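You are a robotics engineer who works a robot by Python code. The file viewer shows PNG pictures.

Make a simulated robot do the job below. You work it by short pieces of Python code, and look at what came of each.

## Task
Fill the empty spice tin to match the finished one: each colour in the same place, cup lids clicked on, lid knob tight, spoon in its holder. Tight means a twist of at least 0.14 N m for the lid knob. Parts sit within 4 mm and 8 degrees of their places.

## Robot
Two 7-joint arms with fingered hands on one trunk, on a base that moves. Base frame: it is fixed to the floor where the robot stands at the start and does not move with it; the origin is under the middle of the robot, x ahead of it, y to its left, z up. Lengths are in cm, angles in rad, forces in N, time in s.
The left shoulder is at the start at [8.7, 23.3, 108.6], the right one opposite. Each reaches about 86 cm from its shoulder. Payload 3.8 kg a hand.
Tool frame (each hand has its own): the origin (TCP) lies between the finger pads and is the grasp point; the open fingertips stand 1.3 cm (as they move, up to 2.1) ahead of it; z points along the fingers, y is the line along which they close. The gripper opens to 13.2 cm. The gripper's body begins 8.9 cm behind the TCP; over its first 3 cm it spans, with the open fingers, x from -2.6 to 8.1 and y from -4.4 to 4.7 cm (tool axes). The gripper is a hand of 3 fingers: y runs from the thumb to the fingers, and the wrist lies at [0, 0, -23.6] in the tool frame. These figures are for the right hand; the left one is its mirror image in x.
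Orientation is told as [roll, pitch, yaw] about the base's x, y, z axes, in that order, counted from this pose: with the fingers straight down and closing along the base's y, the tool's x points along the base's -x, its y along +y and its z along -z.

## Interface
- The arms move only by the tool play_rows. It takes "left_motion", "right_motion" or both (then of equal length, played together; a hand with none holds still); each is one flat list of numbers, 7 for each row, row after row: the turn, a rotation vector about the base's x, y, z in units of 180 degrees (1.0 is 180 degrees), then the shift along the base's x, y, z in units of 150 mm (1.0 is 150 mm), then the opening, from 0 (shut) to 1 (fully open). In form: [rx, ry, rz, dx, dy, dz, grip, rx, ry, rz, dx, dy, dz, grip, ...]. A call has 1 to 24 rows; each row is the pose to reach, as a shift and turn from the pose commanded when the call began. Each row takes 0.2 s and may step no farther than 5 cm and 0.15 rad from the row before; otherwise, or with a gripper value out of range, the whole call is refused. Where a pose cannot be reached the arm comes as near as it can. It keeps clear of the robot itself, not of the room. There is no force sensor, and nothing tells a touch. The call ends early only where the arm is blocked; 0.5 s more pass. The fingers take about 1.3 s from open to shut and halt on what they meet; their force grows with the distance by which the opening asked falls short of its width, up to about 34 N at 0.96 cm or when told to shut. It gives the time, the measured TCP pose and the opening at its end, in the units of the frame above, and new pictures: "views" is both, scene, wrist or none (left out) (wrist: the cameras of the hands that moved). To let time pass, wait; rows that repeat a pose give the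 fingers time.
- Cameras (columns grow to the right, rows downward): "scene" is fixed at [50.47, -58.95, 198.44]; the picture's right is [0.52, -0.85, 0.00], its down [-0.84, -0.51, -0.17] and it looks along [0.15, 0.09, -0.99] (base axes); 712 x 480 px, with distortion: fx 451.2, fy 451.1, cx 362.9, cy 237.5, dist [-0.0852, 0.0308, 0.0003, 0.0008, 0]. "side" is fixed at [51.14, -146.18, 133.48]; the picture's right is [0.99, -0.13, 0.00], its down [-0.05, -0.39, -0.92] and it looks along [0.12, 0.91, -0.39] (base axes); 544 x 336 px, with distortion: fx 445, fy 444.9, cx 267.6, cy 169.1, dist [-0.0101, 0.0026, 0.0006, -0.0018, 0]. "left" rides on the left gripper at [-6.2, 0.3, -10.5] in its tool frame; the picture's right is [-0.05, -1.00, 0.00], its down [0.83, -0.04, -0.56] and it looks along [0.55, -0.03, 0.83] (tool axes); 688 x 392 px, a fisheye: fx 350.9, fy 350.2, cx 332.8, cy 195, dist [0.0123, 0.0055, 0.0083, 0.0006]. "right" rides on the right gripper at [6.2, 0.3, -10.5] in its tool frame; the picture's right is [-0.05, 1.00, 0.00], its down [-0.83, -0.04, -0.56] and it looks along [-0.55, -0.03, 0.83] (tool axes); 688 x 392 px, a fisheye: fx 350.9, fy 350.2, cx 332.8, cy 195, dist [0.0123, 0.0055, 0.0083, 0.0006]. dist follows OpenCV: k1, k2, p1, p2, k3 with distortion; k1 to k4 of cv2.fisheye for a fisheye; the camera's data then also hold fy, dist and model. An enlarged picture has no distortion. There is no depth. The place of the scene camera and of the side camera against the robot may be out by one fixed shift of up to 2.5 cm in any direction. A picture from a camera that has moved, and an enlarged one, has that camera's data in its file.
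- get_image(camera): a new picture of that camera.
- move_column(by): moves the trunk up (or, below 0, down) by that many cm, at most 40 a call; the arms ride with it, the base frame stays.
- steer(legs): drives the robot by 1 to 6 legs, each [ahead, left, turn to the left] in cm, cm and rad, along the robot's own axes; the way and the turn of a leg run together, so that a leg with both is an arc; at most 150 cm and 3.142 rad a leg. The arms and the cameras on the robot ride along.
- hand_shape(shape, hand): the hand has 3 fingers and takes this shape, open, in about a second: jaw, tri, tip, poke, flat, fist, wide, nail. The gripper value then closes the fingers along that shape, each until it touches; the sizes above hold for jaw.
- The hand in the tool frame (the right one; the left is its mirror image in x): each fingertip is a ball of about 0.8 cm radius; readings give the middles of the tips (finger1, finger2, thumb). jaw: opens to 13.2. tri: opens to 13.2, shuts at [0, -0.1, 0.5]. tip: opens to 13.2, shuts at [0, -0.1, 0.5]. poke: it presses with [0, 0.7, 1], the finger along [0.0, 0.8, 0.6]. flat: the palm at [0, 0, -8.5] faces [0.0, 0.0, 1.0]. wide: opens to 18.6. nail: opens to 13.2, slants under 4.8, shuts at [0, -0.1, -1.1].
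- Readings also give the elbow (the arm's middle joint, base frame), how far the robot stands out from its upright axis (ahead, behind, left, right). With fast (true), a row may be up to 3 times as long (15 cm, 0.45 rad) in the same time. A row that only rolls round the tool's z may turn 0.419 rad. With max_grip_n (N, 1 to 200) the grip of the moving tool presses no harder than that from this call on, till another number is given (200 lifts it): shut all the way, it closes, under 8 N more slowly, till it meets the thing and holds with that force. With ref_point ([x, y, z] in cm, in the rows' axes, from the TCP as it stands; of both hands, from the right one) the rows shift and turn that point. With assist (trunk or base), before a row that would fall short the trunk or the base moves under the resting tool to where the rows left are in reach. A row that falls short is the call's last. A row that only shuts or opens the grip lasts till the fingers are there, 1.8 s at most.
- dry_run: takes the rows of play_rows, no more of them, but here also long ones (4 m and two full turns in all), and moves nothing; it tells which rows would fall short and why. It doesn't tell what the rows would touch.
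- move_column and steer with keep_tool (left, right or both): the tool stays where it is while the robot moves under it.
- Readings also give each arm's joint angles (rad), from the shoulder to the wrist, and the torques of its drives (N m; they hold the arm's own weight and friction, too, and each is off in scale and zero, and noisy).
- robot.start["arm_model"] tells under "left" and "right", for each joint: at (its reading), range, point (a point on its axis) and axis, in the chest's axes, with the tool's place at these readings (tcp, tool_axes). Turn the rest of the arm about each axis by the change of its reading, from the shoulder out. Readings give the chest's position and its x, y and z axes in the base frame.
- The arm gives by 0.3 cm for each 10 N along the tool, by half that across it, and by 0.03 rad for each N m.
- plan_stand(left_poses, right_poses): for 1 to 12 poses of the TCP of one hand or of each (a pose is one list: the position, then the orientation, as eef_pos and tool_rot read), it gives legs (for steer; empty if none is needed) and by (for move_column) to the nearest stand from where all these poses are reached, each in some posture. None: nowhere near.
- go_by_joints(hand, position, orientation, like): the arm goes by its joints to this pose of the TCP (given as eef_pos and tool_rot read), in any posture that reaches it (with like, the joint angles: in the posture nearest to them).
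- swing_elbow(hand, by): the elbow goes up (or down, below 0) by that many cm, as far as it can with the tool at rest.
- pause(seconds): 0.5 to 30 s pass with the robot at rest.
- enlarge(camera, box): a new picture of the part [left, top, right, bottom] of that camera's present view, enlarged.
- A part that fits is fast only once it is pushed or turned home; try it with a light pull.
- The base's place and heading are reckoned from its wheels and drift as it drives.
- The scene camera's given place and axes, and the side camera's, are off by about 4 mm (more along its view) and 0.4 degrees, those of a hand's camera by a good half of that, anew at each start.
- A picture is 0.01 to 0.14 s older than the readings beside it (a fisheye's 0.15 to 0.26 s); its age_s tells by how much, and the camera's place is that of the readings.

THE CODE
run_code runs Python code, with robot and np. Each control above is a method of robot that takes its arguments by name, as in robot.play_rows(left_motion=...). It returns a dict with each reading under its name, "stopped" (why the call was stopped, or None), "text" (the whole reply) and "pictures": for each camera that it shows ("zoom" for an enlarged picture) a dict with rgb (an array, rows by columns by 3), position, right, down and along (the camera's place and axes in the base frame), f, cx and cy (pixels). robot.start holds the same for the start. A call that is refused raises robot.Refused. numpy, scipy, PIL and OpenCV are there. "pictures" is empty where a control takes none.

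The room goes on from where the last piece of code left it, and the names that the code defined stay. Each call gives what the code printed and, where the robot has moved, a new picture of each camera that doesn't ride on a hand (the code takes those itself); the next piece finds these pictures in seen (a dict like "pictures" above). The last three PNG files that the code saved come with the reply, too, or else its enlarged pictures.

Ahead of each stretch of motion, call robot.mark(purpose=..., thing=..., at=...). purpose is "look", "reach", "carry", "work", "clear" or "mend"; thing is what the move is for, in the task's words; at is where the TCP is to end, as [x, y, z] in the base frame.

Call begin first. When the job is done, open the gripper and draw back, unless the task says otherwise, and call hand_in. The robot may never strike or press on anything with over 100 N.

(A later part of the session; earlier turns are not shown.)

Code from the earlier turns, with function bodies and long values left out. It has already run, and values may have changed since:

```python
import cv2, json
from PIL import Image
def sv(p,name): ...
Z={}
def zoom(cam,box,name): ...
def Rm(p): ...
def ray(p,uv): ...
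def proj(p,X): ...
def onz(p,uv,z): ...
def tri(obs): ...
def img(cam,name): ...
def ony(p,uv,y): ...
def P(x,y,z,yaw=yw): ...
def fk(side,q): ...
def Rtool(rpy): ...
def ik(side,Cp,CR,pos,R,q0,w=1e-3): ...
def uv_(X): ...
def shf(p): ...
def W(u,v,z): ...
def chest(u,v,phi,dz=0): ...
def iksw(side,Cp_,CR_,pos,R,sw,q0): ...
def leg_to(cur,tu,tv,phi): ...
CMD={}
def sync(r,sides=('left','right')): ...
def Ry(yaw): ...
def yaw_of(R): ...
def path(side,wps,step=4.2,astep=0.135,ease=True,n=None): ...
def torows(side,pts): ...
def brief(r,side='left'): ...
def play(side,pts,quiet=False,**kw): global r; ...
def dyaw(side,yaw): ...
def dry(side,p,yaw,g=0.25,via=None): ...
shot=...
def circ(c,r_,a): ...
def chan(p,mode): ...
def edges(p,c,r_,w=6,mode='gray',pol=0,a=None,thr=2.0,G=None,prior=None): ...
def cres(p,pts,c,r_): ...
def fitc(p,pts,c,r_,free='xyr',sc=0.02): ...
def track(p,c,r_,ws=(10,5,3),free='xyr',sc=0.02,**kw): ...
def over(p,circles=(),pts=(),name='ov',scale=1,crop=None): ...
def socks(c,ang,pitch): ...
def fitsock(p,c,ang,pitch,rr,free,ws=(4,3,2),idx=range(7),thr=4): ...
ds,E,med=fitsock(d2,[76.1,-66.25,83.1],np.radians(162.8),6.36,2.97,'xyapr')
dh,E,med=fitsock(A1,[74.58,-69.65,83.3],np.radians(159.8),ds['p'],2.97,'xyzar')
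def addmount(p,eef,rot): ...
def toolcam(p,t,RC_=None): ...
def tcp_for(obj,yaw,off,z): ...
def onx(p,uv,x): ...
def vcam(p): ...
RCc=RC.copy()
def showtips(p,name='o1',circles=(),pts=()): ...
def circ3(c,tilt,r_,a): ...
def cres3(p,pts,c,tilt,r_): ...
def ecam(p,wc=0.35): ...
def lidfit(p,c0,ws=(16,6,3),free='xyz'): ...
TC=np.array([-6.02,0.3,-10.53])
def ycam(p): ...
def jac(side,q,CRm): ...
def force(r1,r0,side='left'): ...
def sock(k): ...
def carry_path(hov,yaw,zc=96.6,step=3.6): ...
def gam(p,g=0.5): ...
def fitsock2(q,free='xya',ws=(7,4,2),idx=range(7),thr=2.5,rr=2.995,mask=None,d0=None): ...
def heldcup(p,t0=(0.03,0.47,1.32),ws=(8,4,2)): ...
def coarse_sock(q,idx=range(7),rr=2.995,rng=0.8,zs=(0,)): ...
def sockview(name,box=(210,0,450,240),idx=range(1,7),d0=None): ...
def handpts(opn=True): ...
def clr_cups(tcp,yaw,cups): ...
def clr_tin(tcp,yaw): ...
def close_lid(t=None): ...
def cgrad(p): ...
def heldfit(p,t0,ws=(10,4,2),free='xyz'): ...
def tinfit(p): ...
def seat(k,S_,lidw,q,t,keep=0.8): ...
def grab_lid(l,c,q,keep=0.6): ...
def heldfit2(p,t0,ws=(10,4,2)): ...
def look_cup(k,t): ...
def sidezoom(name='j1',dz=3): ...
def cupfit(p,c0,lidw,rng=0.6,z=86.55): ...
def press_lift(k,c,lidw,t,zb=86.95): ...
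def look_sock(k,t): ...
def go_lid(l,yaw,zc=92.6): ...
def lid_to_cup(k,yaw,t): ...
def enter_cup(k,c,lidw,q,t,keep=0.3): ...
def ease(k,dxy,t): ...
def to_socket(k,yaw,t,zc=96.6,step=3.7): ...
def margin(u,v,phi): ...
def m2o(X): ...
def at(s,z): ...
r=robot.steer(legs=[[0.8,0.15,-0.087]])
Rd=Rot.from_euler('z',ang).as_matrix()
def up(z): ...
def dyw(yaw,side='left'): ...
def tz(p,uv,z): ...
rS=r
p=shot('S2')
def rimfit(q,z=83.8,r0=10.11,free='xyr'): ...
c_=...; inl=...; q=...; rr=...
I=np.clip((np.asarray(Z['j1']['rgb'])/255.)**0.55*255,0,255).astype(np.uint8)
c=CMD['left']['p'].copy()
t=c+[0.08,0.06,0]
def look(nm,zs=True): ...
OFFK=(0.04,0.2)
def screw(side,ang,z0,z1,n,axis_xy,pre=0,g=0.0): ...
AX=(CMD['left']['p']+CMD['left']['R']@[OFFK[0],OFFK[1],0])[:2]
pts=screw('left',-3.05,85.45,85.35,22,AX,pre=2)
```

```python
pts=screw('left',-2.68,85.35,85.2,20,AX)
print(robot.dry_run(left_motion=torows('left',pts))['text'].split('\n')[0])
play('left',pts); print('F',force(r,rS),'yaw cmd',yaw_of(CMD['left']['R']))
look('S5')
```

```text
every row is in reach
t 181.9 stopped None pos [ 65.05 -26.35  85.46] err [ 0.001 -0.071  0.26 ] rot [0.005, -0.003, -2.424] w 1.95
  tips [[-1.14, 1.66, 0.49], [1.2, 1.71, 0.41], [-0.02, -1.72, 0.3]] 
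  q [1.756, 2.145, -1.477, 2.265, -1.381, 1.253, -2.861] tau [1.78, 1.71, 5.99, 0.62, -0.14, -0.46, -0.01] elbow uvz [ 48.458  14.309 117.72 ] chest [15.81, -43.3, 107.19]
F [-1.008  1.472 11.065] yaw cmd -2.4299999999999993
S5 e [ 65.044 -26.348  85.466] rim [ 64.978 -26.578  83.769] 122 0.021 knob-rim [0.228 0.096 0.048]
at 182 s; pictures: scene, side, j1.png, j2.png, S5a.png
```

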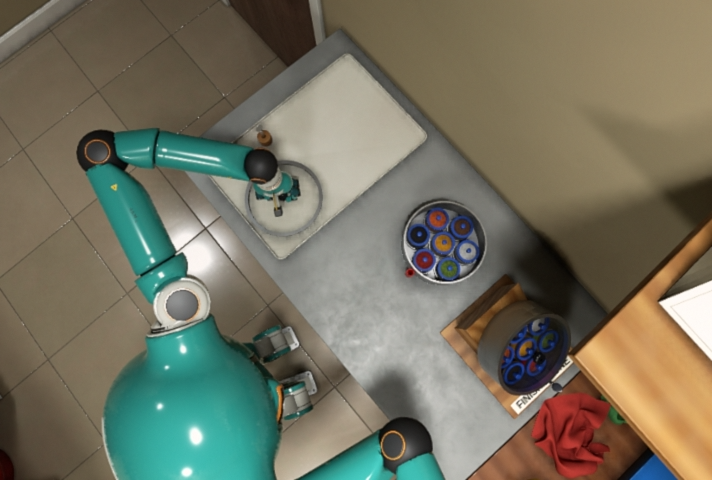

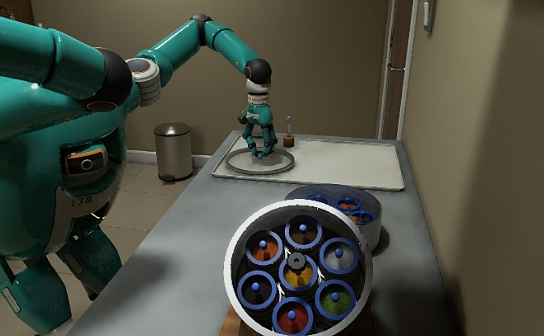

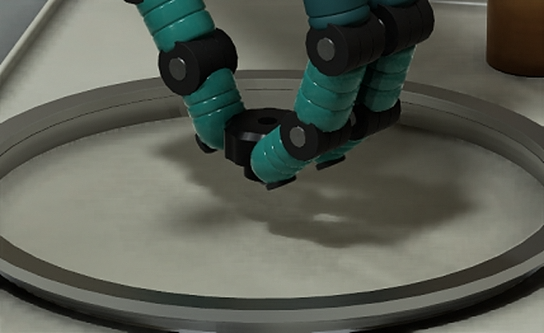

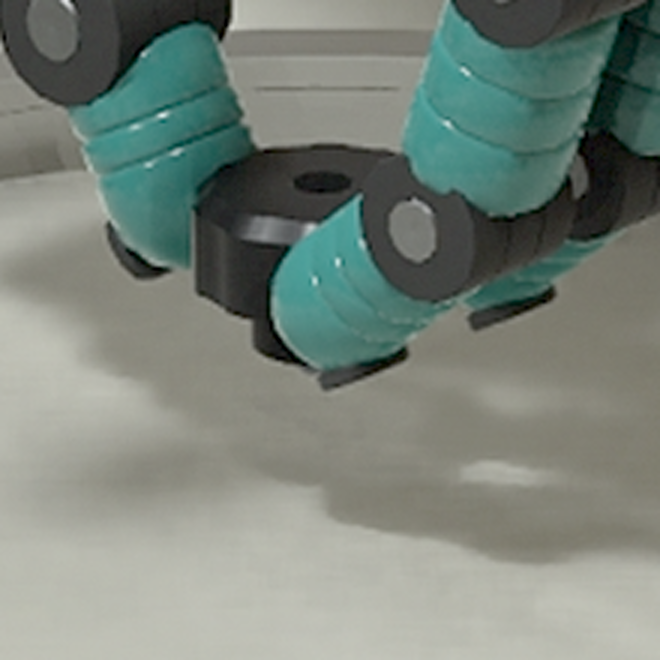

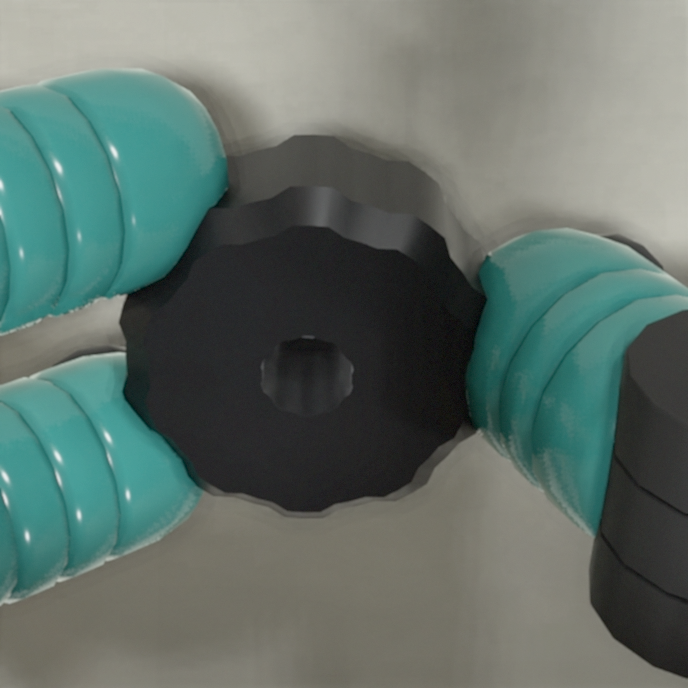

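```python
def ony(p,uv,y):
    d=ray(p,uv)[0]; t=(y-p['position'][1])/d[1]; return p['position']+d*t
SK=Z['sk']; J5=Z['j1']; Z['j5']=J5
I=np.clip((np.asarray(SK['rgb'])/255.)**0.55*255,0,255).astype(np.uint8); Image.fromarray(cv2.resize(I[65:275,200:300],None,fx=5,fy=5,interpolation=cv2.INTER_CUBIC)).save('j2.png')
# side camera frame: stud y from the map
ys=((np.array([65.2,-26.45,84])-[dh['x'],dh['y'],0])@Rd+[ds['x'],ds['y'],0]); yk=((np.array([68.02,-10.56,84])-[dh['x'],dh['y'],0])@Rd+[ds['x'],ds['y'],0]); print(ys,yk)
print('hole now',ony(J5,[160+322.5/3-1/3,60+181.5/3-1/3],ys[1]))
for nm in ('S1a','S3a','S4a','S5a'):
    q=toolcam(Z[nm],TC,RCc); uv={'S1a':[303,513],'S3a':[301,363],'S4a':[306,370],'S5a':[307,376]}[nm]; d=ray(q,uv)[0]; t=(0.04-TC[0])/d[0]; print(nm,TC+d*t)
```

```text
[ 65.469 -24.82   84.   ] [67.97  -8.876 84.   ]
hole now [ 65.185 -24.82   86.924]
S1a [ 0.04  0.2  -0.08]
S3a [ 0.04   0.209 -0.066]
S4a [ 0.04   0.172 -0.163]
S5a [ 0.04   0.163 -0.248]
at 182 s; pictures: j2.png
```

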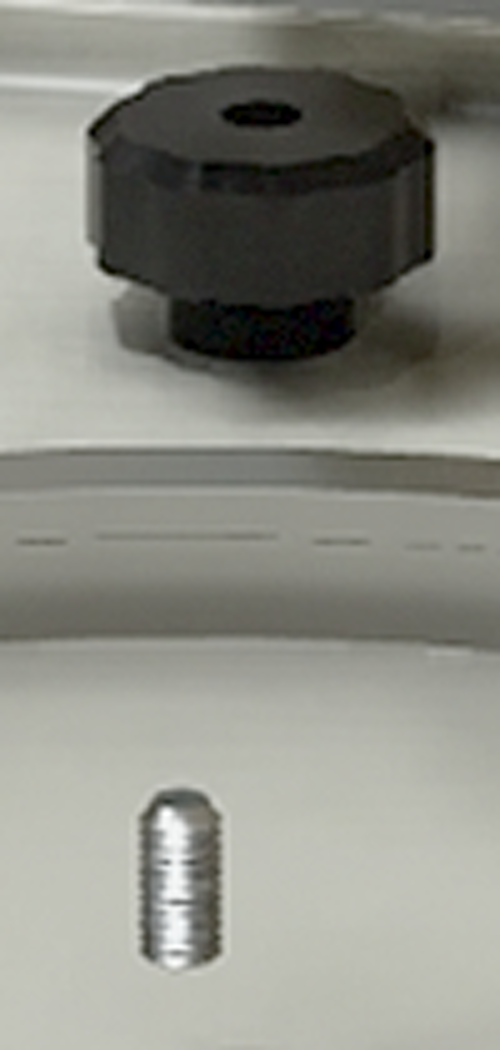

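```python
def u5(x,y): return [200+(x+.5)/5-.5,65+(y+.5)/5-.5]
top=ony(SK,u5(262,114),yk[1]); bot=ony(SK,u5(262,360),yk[1]-0.75); sb=ony(SK,u5(180,969),ys[1]-0.3); st=ony(SK,u5(180,798),ys[1])
print('knob h',top[2]-bot[2],'bot',bot[2],'stud foot',sb,'stud top',st)
print('gap now',86.924-(top[2]-bot[2])-sb[2])
```

```text
knob h 1.7883666544064738 bot 83.70960951886323 stud foot [ 65.167 -25.12   84.8  ] stud top [ 65.211 -24.82   85.983]
gap now 0.335504602176087
at 182 s; pictures: none, as the robot has not moved
```

```python
def wrap(a): return (a+np.pi)%(2*np.pi)-np.pi
def regrip(back,zg,axis_xy,n=14,gopen=0.30):
    c=CMD['left']; y0=yaw_of(c['R']); out=[np.r_[c['p'][:2],zg,0,0,0,0.0],np.r_[c['p'][:2],zg,0,0,0,gopen]]
    w=np.ones(n); w[0]=0.7; w[-1]=0.6; t=np.cumsum(w)/w.sum()
    for s in t: out.append(np.r_[tcp_for(np.r_[axis_xy,0],y0+back*s,OFFK,zg),0,0,wrap(back*s),gopen])
    k=out[-1].copy(); k[6]=0.0; out.append(k); return out
OFFK=(0.04,0.17); AX=np.array([65.19,-26.43])
robot.mark(purpose='work',thing='lid knob',at=[float(AX[0]),float(AX[1]),85.6])
pts=regrip(5.655,85.62,AX,n=15)
print(robot.dry_run(left_motion=torows('left',pts))['text'].split('\n')[0])
try:
    play('left',pts); FAST=False
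except robot.Refused as e:
    print('refused',e); FAST=True
print(FAST)
```

```text
left hand would fall short: row 11, 12, 13, 14, 15, 16, 17, 18 (row 11: joint 7 at its end (1 is at the shoulder); short by 0.0 cm and 2.67 rad; another posture of the arm reaches the last pose; with assist the robot looks for a place from which the rows are in reach)
t 188.0 stopped None pos [ 65.18 -26.28  85.65] err [ 0.044 -0.016  0.03 ] rot [-0.002, -0.002, -3.053] w 2.08
  tips [[-1.14, 1.66, 0.49], [1.17, 1.7, 0.47], [0.06, -1.9, 0.29]] 
  q [1.628, 2.145, -1.361, 2.26, -1.36, 1.234, 2.789] tau [3.92, 4.51, 8.04, -0.37, -0.14, -0.04, -0.04] elbow uvz [ 48.606  13.989 118.63 ] chest [15.74, -43.33, 107.19]
False
at 188 s; pictures: scene, side
```

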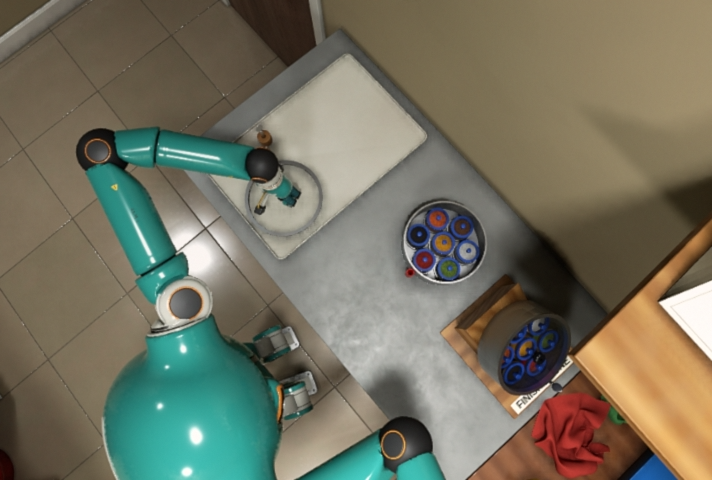

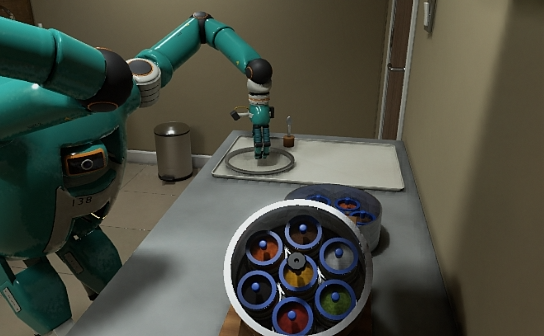

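```python
rS=r
look('S6'); Z['j6']=Z['j1']; print(r['text'])
```

```text
S6 e [ 65.157 -26.289  85.622] rim [ 65.008 -26.413  83.903] 121 0.016 knob-rim [ 0.204 -0.07   0.069]
time_s: 188.0
left_eef_pos: [65.18, -26.28, 85.65]
left_tool_rot: [-0.002, -0.002, -3.053]
left_gripper_width: 2.08
left_shape: tip
left_fingertips: [[-1.14, 1.66, 0.49], [1.17, 1.7, 0.47], [0.06, -1.9, 0.29]]
left_joint angles: [1.628, 2.145, -1.361, 2.26, -1.36, 1.234, 2.789]
left_joint torques: [3.92, 4.51, 8.04, -0.37, -0.14, -0.04, -0.04]
left_elbow: [50.54, -1.98, 118.63]
right_eef_pos: [13.96, -95.35, 106.55]
right_tool_rot: [0.0, 0.0, -0.631]
right_gripper_width: 13.18
right_shape: jaw
right_fingertips: [[1.19, 7.35, 0.57], [-1.17, 7.43, 0.52], [-0.03, -7.43, 0.37]]
right_joint angles: [2.358, 0.204, 1.318, 2.014, 1.07, 1.93, -0.295]
right_joint torques: [11.73, 3.21, -5.08, -2.21, 0.09, 0.12, 0.02]
right_elbow: [34.01, -76.65, 118.38]
left joints allow a turn about the tool's z of: [5.76, -0.175]
trunk travel left (down, up): [-37.3, 10.8]
robot x, y, heading: [12.45, -41.07, -0.628]
stands out: [45.9, 28.0, 61.5, 51.6]
chest position: [15.74, -43.33, 107.19]
chest axes: [[0.7192, -0.5252, -0.4549], [0.5898, 0.8076, 0.0], [0.3673, -0.2683, 0.8906]]
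at 188 s; pictures: j1.png, j2.png, S6a.png
```

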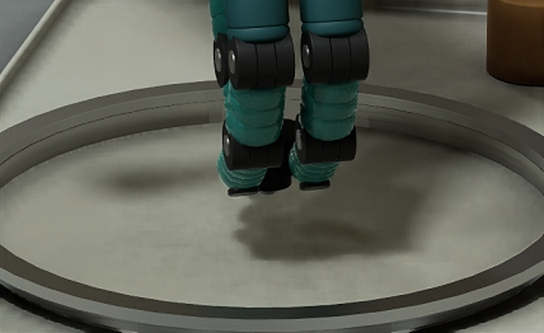

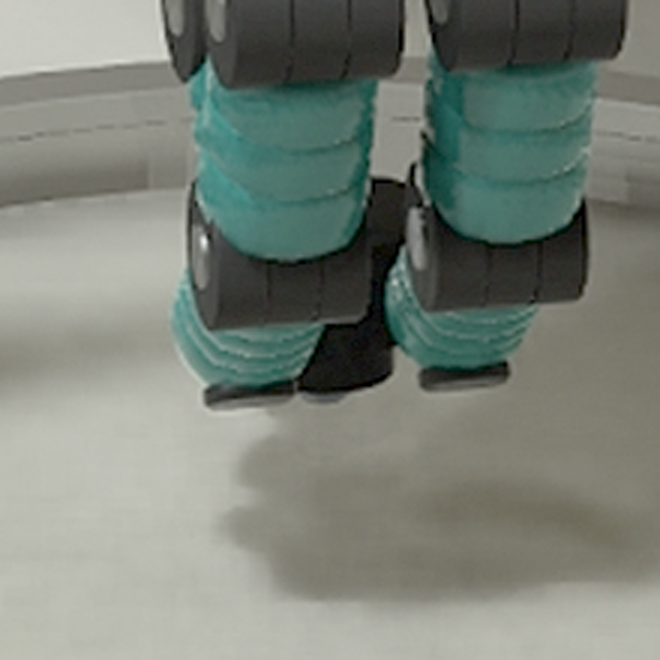

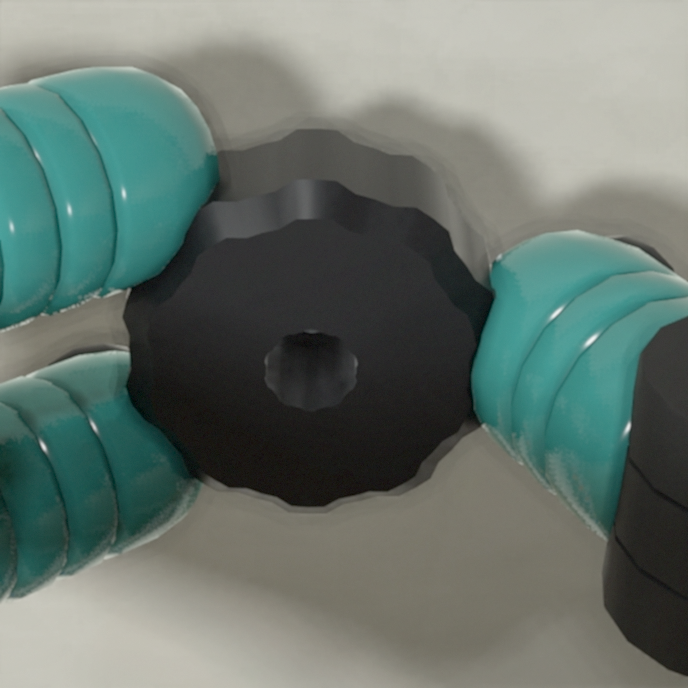

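```python
def stroke(ang,z0,z1,n):
    pts=screw('left',ang,z0,z1,n,AX,pre=1)
    try: play('left',pts)
    except robot.Refused as e:
        print('refused',e)
        for k in pts: k[5]=wrap(k[5])
        play('left',pts)
    print('F',force(r,rS),'yaw err',wrap(r['left_tool_rot'][2]-yaw_of(CMD['left']['R'])))
robot.mark(purpose='work',thing='lid knob',at=[float(AX[0]),float(AX[1]),85.4])
stroke(-5.655,85.42,85.33,17)
look('S7'); Z['j7']=Z['j1']
```

```text
t 192.0 stopped None pos [ 65.16 -26.25  85.46] err [0.111 0.077 0.13 ] rot [0.003, -0.001, -2.43] w 2.02
  tips [[-1.14, 1.66, 0.49], [1.19, 1.6, 0.46], [0.06, -1.9, 0.29]] 
  q [1.71, 2.142, -1.445, 2.265, -1.381, 1.241, -2.862] tau [3.23, 1.49, 8.27, 0.42, -0.02, -0.52, -0.06] elbow uvz [ 48.746  14.425 118.32 ] chest [15.79, -43.37, 107.11]
F [-0.296  2.467  4.57 ] yaw err -2.220446049250313e-15
S7 e [ 65.115 -26.308  85.411] rim [ 65.074 -26.495  83.852] 122 0.015 knob-rim [ 0.203  0.056 -0.09 ]
at 192 s; pictures: scene, side, j1.png, j2.png, S7a.png
```

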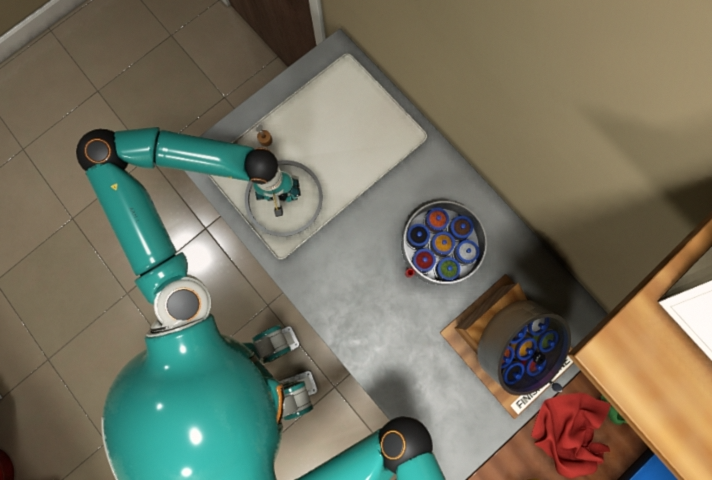

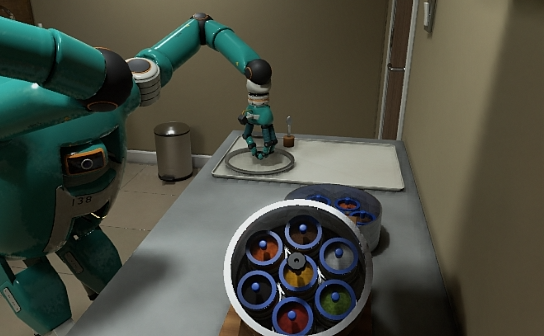

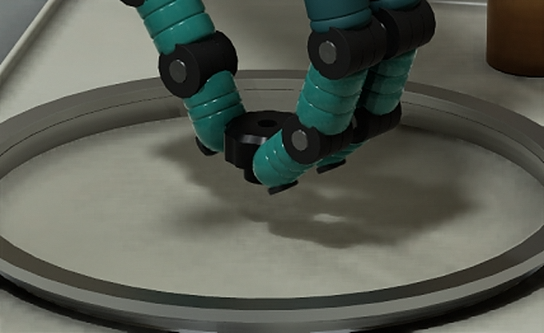

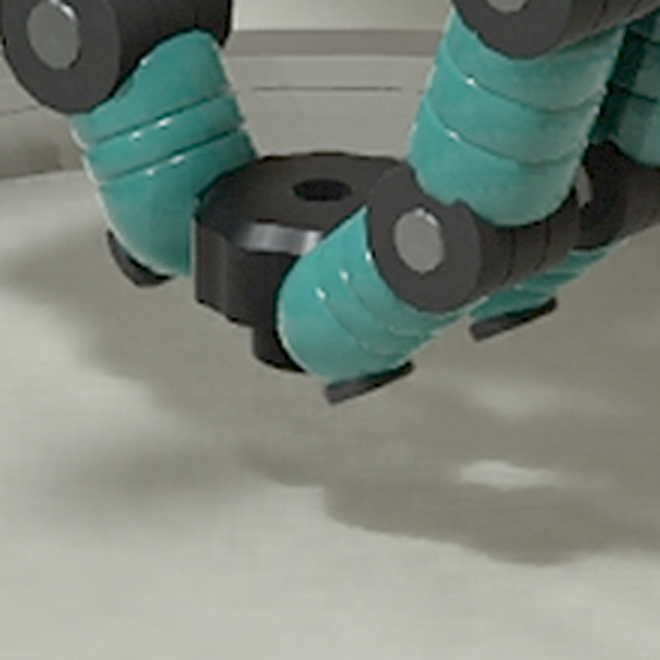

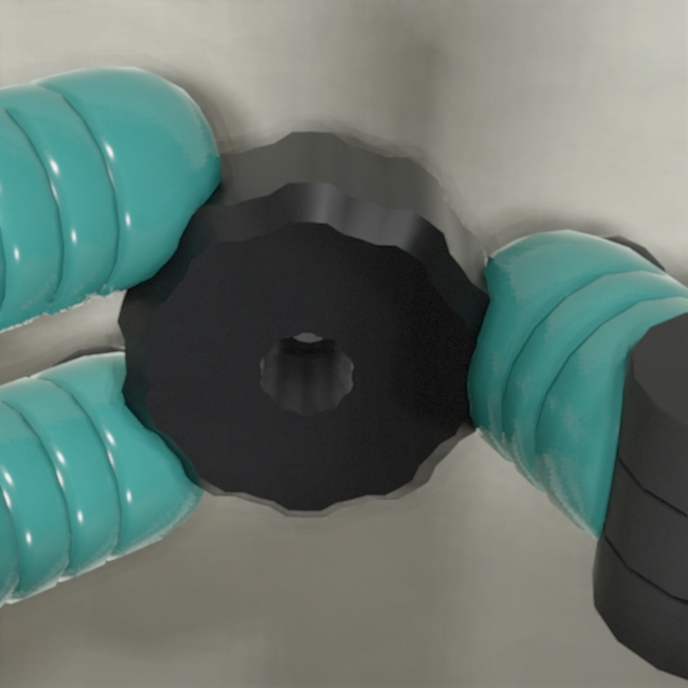

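```python
def regrip(back,zg,axis_xy,n=15,gopen=0.30):
    c=CMD['left']; y0=yaw_of(c['R']); out=[np.r_[c['p'][:2],zg,0,0,0,0.0],np.r_[c['p'][:2],zg,0,0,0,gopen]]
    w=np.ones(n); w[0]=0.7; w[-1]=0.6; t=np.cumsum(w)/w.sum()
    for s in t: out.append(np.r_[tcp_for(np.r_[axis_xy,0],y0+back*s,OFFK,zg),0,0,back*s,gopen])
    k=out[-1].copy(); k[6]=0.0; out.append(k); return out
robot.mark(purpose='work',thing='lid knob',at=[float(AX[0]),float(AX[1]),85.35])
play('left',regrip(5.655,85.55,AX)); rS=r
look('S8'); Z['j8']=Z['j1']; Image.open('j2.png').save('j3.png')
stroke(-5.655,85.33,85.23,17)
look('S9'); Z['j9']=Z['j1']
A=Image.new('RGB',(1320,660)); A.paste(Image.open('j3.png'),(0,0)); A.paste(Image.open('j2.png'),(660,0)); A.save('j4.png')
```

```text
t 198.1 stopped None pos [ 65.2  -26.25  85.51] err [ 0.064  0.014 -0.04 ] rot [0.001, -0.004, -3.053] w 1.94
  tips [[-1.14, 1.66, 0.49], [1.21, 1.65, 0.53], [-0.01, -1.8, 0.45]] 
  q [1.587, 2.138, -1.339, 2.258, -1.36, 1.218, 2.793] tau [4.52, 4.53, 8.77, 0.28, -0.04, -0.32, 0.0] elbow uvz [ 48.923  14.336 119.08 ] chest [15.82, -43.25, 107.34]
S8 e [ 65.156 -26.281  85.455] rim [ 65.075 -26.418  83.826] 125 0.015 knob-rim [ 0.134 -0.06  -0.021]
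t 202.1 stopped None pos [ 65.01 -26.32  85.46] err [-0.039  0.007  0.23 ] rot [0.002, 0.0, -2.429] w 1.93
  tips [[-1.14, 1.66, 0.49], [1.21, 1.65, 0.53], [0.04, -1.67, 0.29]] 
  q [1.691, 2.143, -1.424, 2.267, -1.375, 1.237, -2.861] tau [1.72, 2.76, 6.55, 0.64, 0.14, 0.51, -0.09] elbow uvz [ 48.596  14.018 117.98 ] chest [15.78, -43.39, 107.06]
F [ 2.083 -2.598  7.08 ] yaw err 0.0009999999999981135
S9 e [ 65.033 -26.376  85.413] rim [ 65.019 -26.487  83.964] 125 0.018 knob-rim [ 0.176 -0.017 -0.201]
at 202 s; pictures: scene, side, j2.png, S9a.png, j4.png
```

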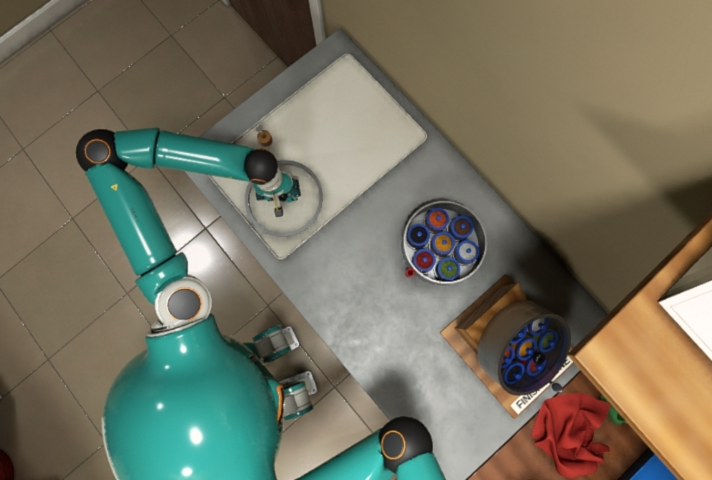

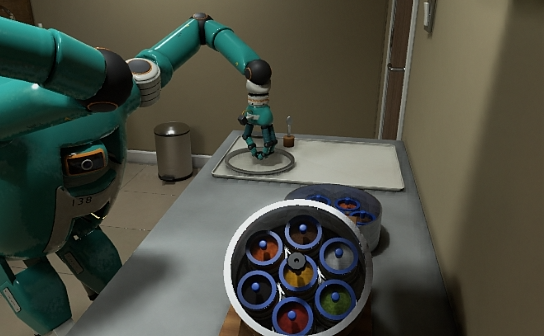

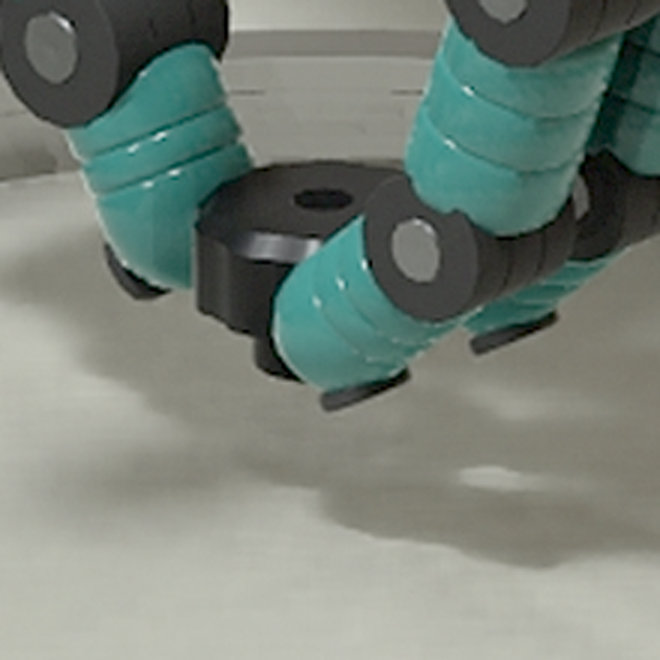

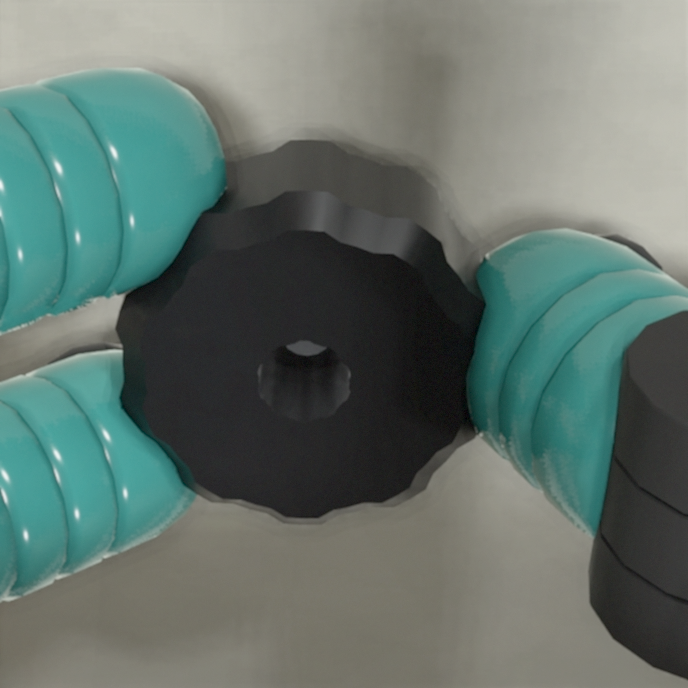

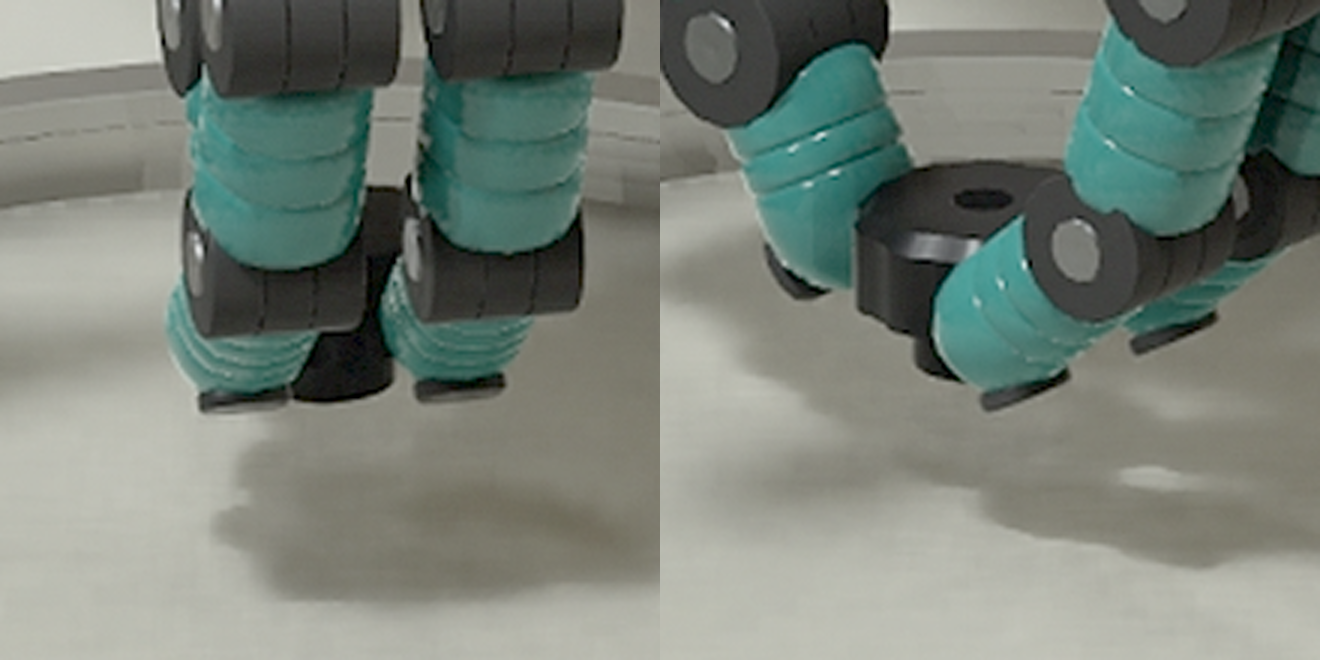

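```python
robot.mark(purpose='work',thing='lid knob',at=[float(AX[0]),float(AX[1]),85.3])
play('left',regrip(5.655,85.53,AX)); rS=r
look('S10'); Z['j10']=Z['j1']; Image.open('j2.png').save('j3.png')
stroke(-5.655,85.30,85.15,19)
look('S11'); Z['j11']=Z['j1']
A=Image.new('RGB',(1320,660)); A.paste(Image.open('j3.png'),(0,0)); A.paste(Image.open('j2.png'),(660,0)); A.save('j4.png')
A=Image.new('RGB',(1376,688)); A.paste(Image.open('S10a.png'),(0,0)); A.paste(Image.open('S11a.png'),(688,0)); A.save('j5.png')
```

```text
t 208.1 stopped None pos [ 65.26 -26.08  85.38] err [ 0.124  0.184 -0.15 ] rot [0.0, -0.004, -3.055] w 1.98
  tips [[-1.29, 1.77, 0.52], [1.16, 1.57, 0.53], [-0.05, -1.74, 0.33]] 
  q [1.58, 2.138, -1.337, 2.257, -1.361, 1.213, 2.787] tau [3.86, 4.59, 8.16, 0.39, -0.09, 0.1, 0.13] elbow uvz [ 48.713  13.919 118.77 ] chest [15.73, -43.38, 107.56]
S10 e [ 65.219 -26.145  85.365] rim [ 64.936 -26.328  83.784] 125 0.015 knob-rim [ 0.334 -0.011 -0.069]
t 212.7 stopped None pos [ 65.14 -26.25  85.23] err [0.091 0.077 0.08 ] rot [0.003, 0.001, -2.431] w 1.98
  tips [[-1.17, 1.73, 0.5], [1.16, 1.57, 0.53], [0.0, -1.75, 0.3]] 
  q [1.747, 2.138, -1.482, 2.264, -1.391, 1.248, -2.862] tau [2.88, 1.04, 7.68, 1.47, 0.58, -0.25, 0.1] elbow uvz [ 48.645  14.413 117.85 ] chest [15.79, -43.35, 107.12]
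F [2.028 2.928 5.221] yaw err -0.0010000000000021103
S11 e [ 65.198 -26.281  85.227] rim [ 65.116 -26.499  83.84 ] 125 0.016 knob-rim [ 0.245  0.091 -0.262]
at 213 s; pictures: scene, side, S11a.png, j4.png, j5.png
```

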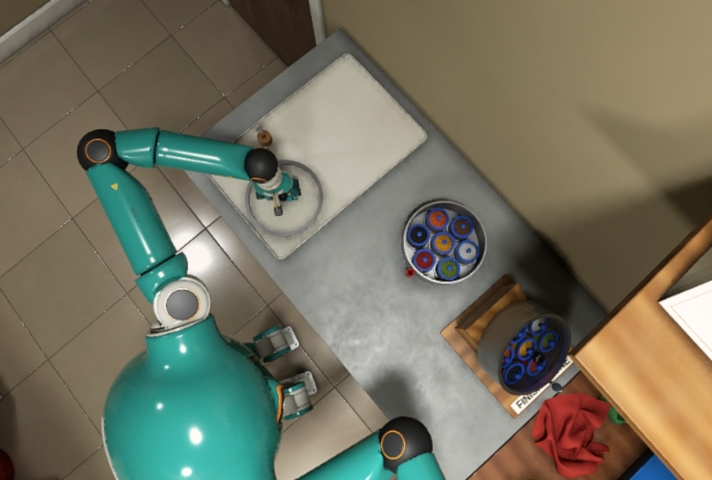

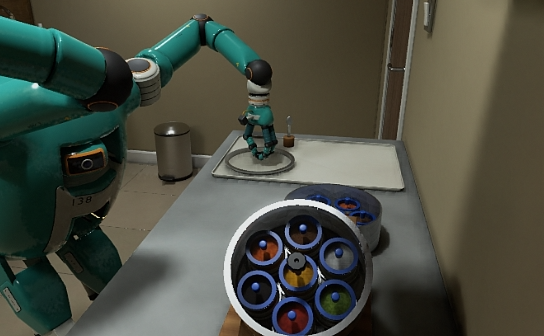

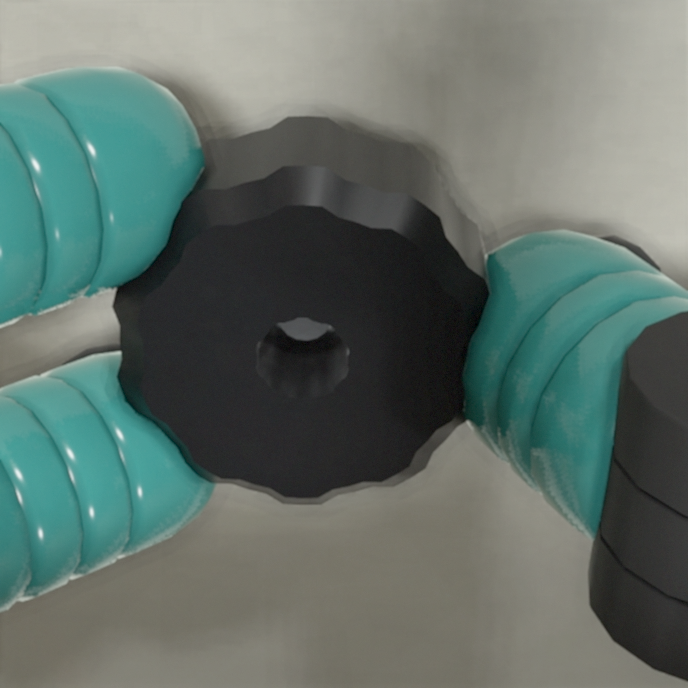

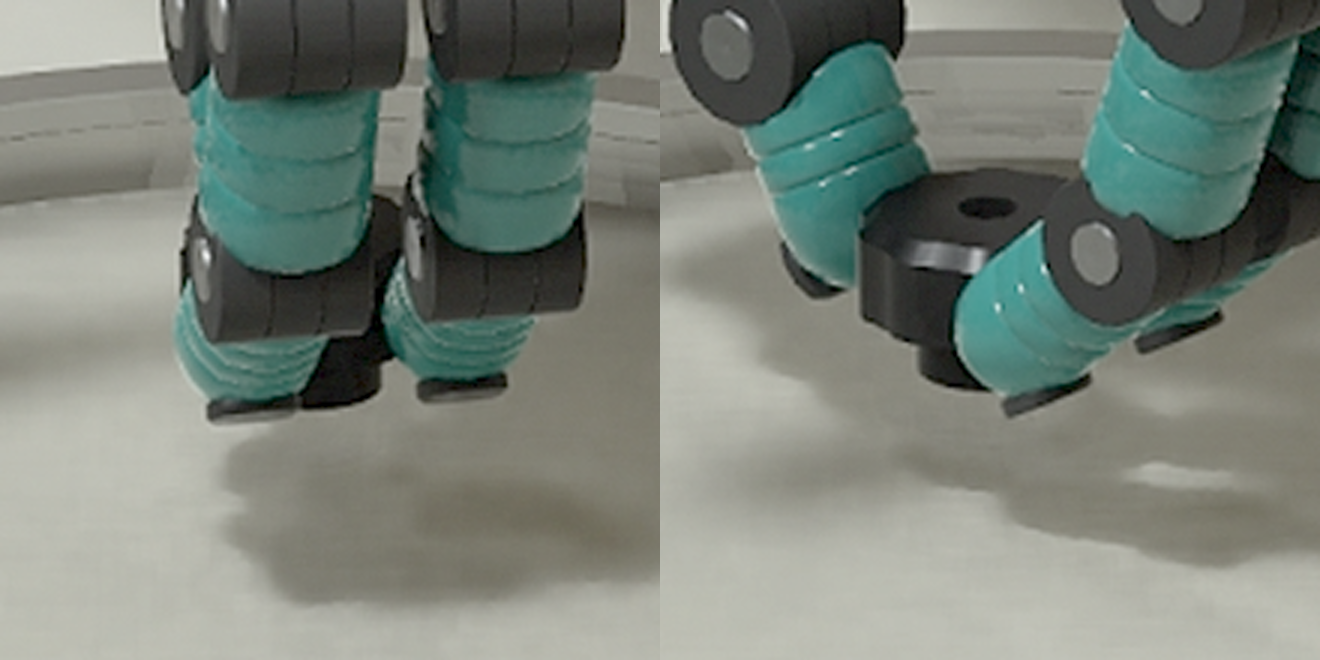

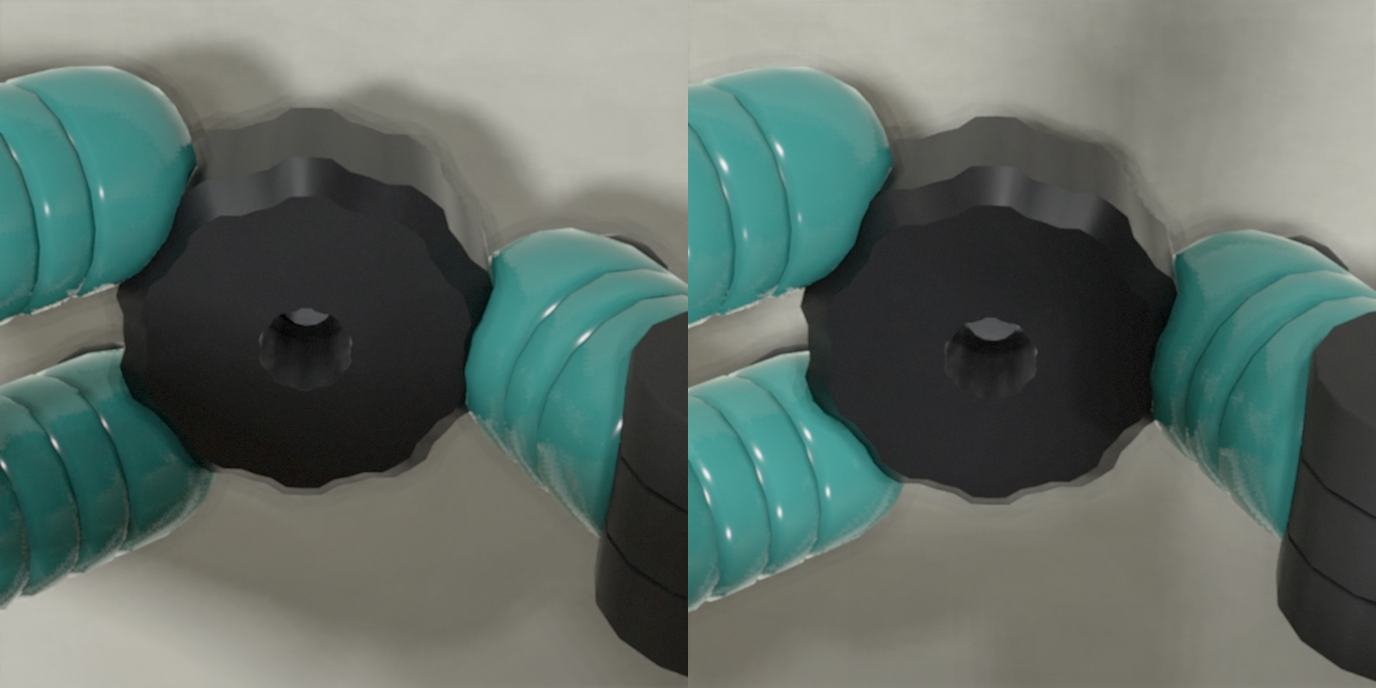

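```python
robot.mark(purpose='work',thing='lid knob',at=[float(AX[0]),float(AX[1]),85.2])
play('left',regrip(5.655,85.55,AX)); rS=r
look('S12'); Z['j12']=Z['j1']; Image.open('j2.png').save('j3.png')
stroke(-2.83,85.17,85.10,14)
look('S13'); Z['j13']=Z['j1']
def pair(a,b,o):
    A_,B_=Image.open(a),Image.open(b); C=Image.new('RGB',(A_.width+B_.width,max(A_.height,B_.height))); C.paste(A_,(0,0)); C.paste(B_,(A_.width,0)); C.save(o)
pair('j3.png','j2.png','j4.png'); pair('S12a.png','S13a.png','j5.png')
```

```text
t 218.7 stopped None pos [ 65.06 -26.08  85.4 ] err [-0.076  0.184 -0.15 ] rot [0.003, -0.002, -3.052] w 1.78
  tips [[-1.17, 1.73, 0.5], [1.19, 1.88, 0.5], [0.07, -1.63, 0.4]] 
  q [1.618, 2.149, -1.361, 2.264, -1.36, 1.223, 2.789] tau [3.89, 3.99, 7.91, -0.3, -0.09, 0.04, 0.08] elbow uvz [ 48.631  14.198 118.51 ] chest [15.79, -43.37, 107.15]
S12 e [ 65.052 -26.147  85.422] rim [ 64.964 -26.434  83.765] 120 0.016 knob-rim [0.141 0.086 0.008]
t 222.2 stopped None pos [ 65.03 -26.57  85.25] err [-0.262  0.002  0.15 ] rot [0.0, -0.008, 0.404] w 1.83
  tips [[-1.21, 1.8, 0.49], [1.27, 1.39, 0.36], [0.07, -1.63, 0.4]] 
  q [1.662, 2.126, -1.405, 2.269, -1.389, 1.23, -0.009] tau [3.04, 3.5, 6.98, -1.58, -1.11, 0.07, -0.15] elbow uvz [ 48.925  14.106 118.52 ] chest [15.7, -43.28, 107.25]
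F [-4.157 -1.805  5.497] yaw err 0.00899999999999812
S13 e [ 65.048 -26.612  85.239] rim [ 65.401 -26.31   83.811] 92 0.014 knob-rim [-0.458 -0.131 -0.223]
at 222 s; pictures: scene, side, S13a.png, j4.png, j5.png
```

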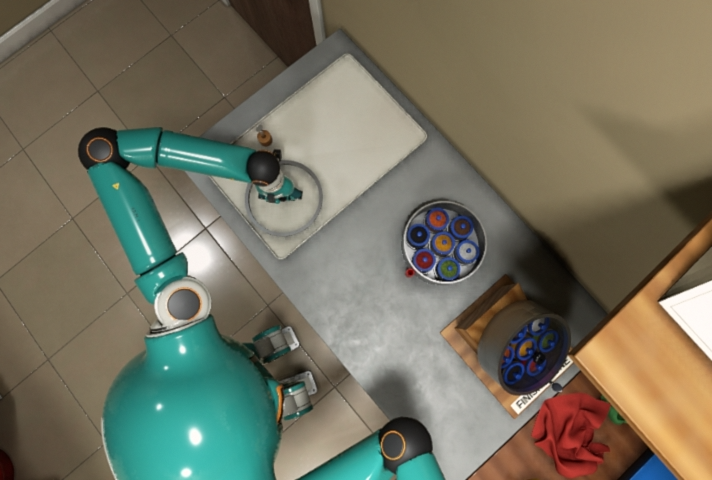

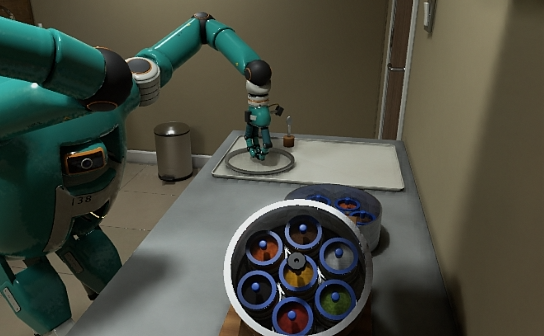

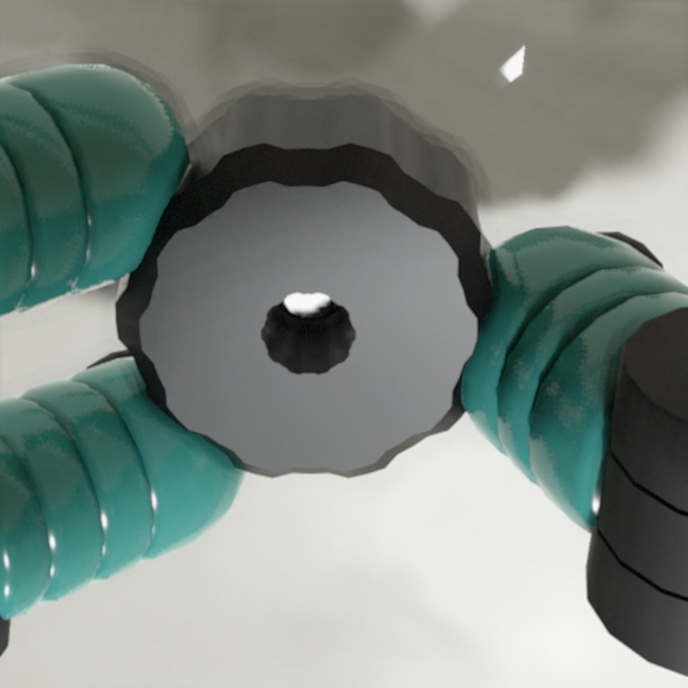

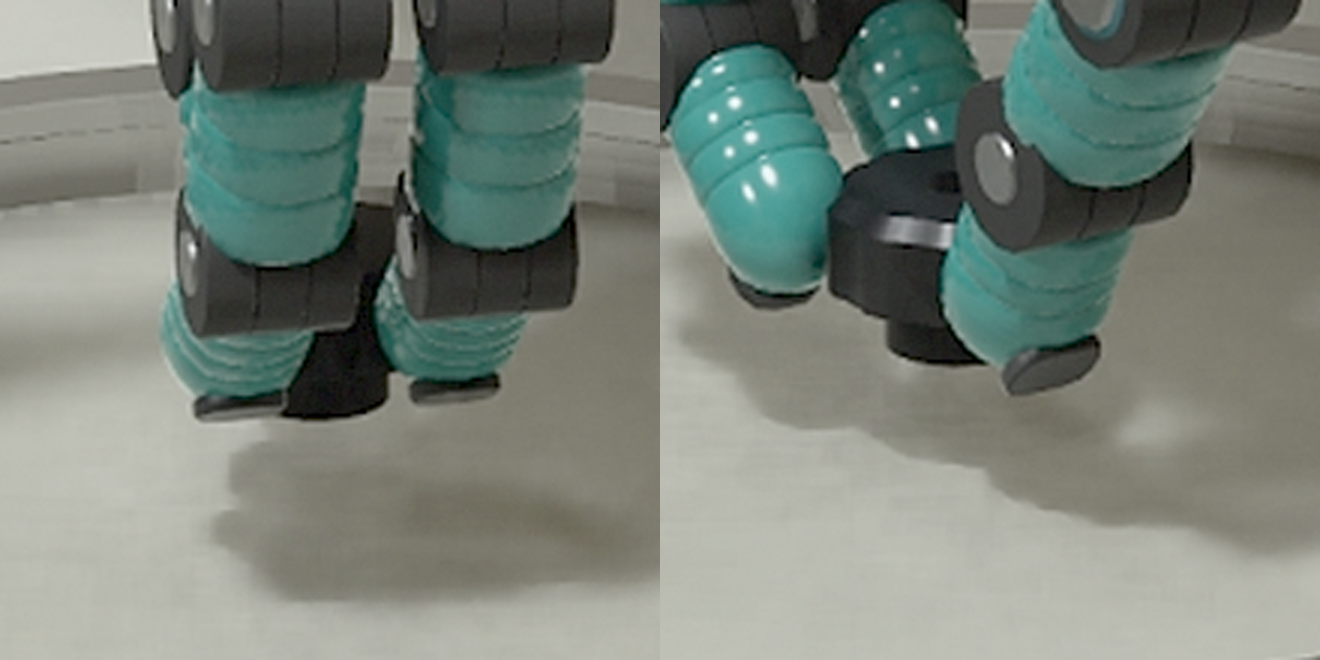

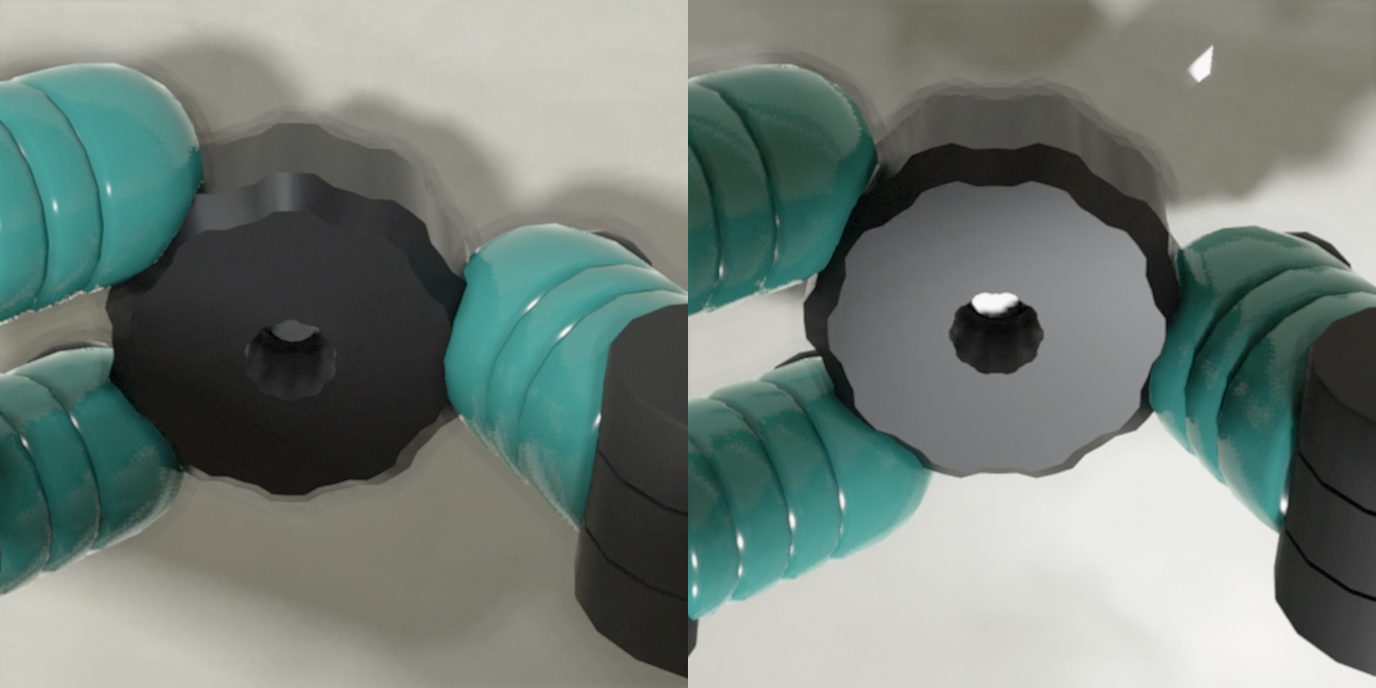

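```python
AX=np.array([65.25,-26.38]); c=CMD['left']; y0=yaw_of(c['R'])
robot.mark(purpose='work',thing='lid knob',at=[float(AX[0]),float(AX[1]),85.2])
pn=tcp_for(np.r_[AX,0],y0,(0.17,0.14),85.52)
pts=[np.r_[c['p'][:2],85.52,0,0,0,0],np.r_[c['p'][:2],85.52,0,0,0,0.27],np.r_[pn,0,0,0,0.27],np.r_[pn,0,0,0,0.0]]
play('left',pts,max_grip_n=34); rS=r
look('S14'); Image.open('j2.png').save('j3.png')
```

```text
t 225.1 stopped None pos [ 65.47 -26.52  85.31] err [ 0.009 -0.076 -0.21 ] rot [0.001, -0.004, 0.398] w 2.03
  tips [[-1.22, 1.67, 0.47], [1.19, 1.74, 0.42], [-0.04, -1.78, 0.32]] 
  q [1.66, 2.126, -1.403, 2.253, -1.382, 1.234, -0.03] tau [4.45, 3.45, 9.42, -0.15, -0.12, 0.07, 0.07] elbow uvz [ 48.925  14.106 118.52 ] chest [15.81, -43.41, 107.52]
S14 e [ 65.48  -26.525  85.297] rim [ 65.524 -26.358  83.829] 57 0.02 knob-rim [-0.153  0.006 -0.182]
at 225 s; pictures: scene, side, j2.png, S14a.png, j3.png
```

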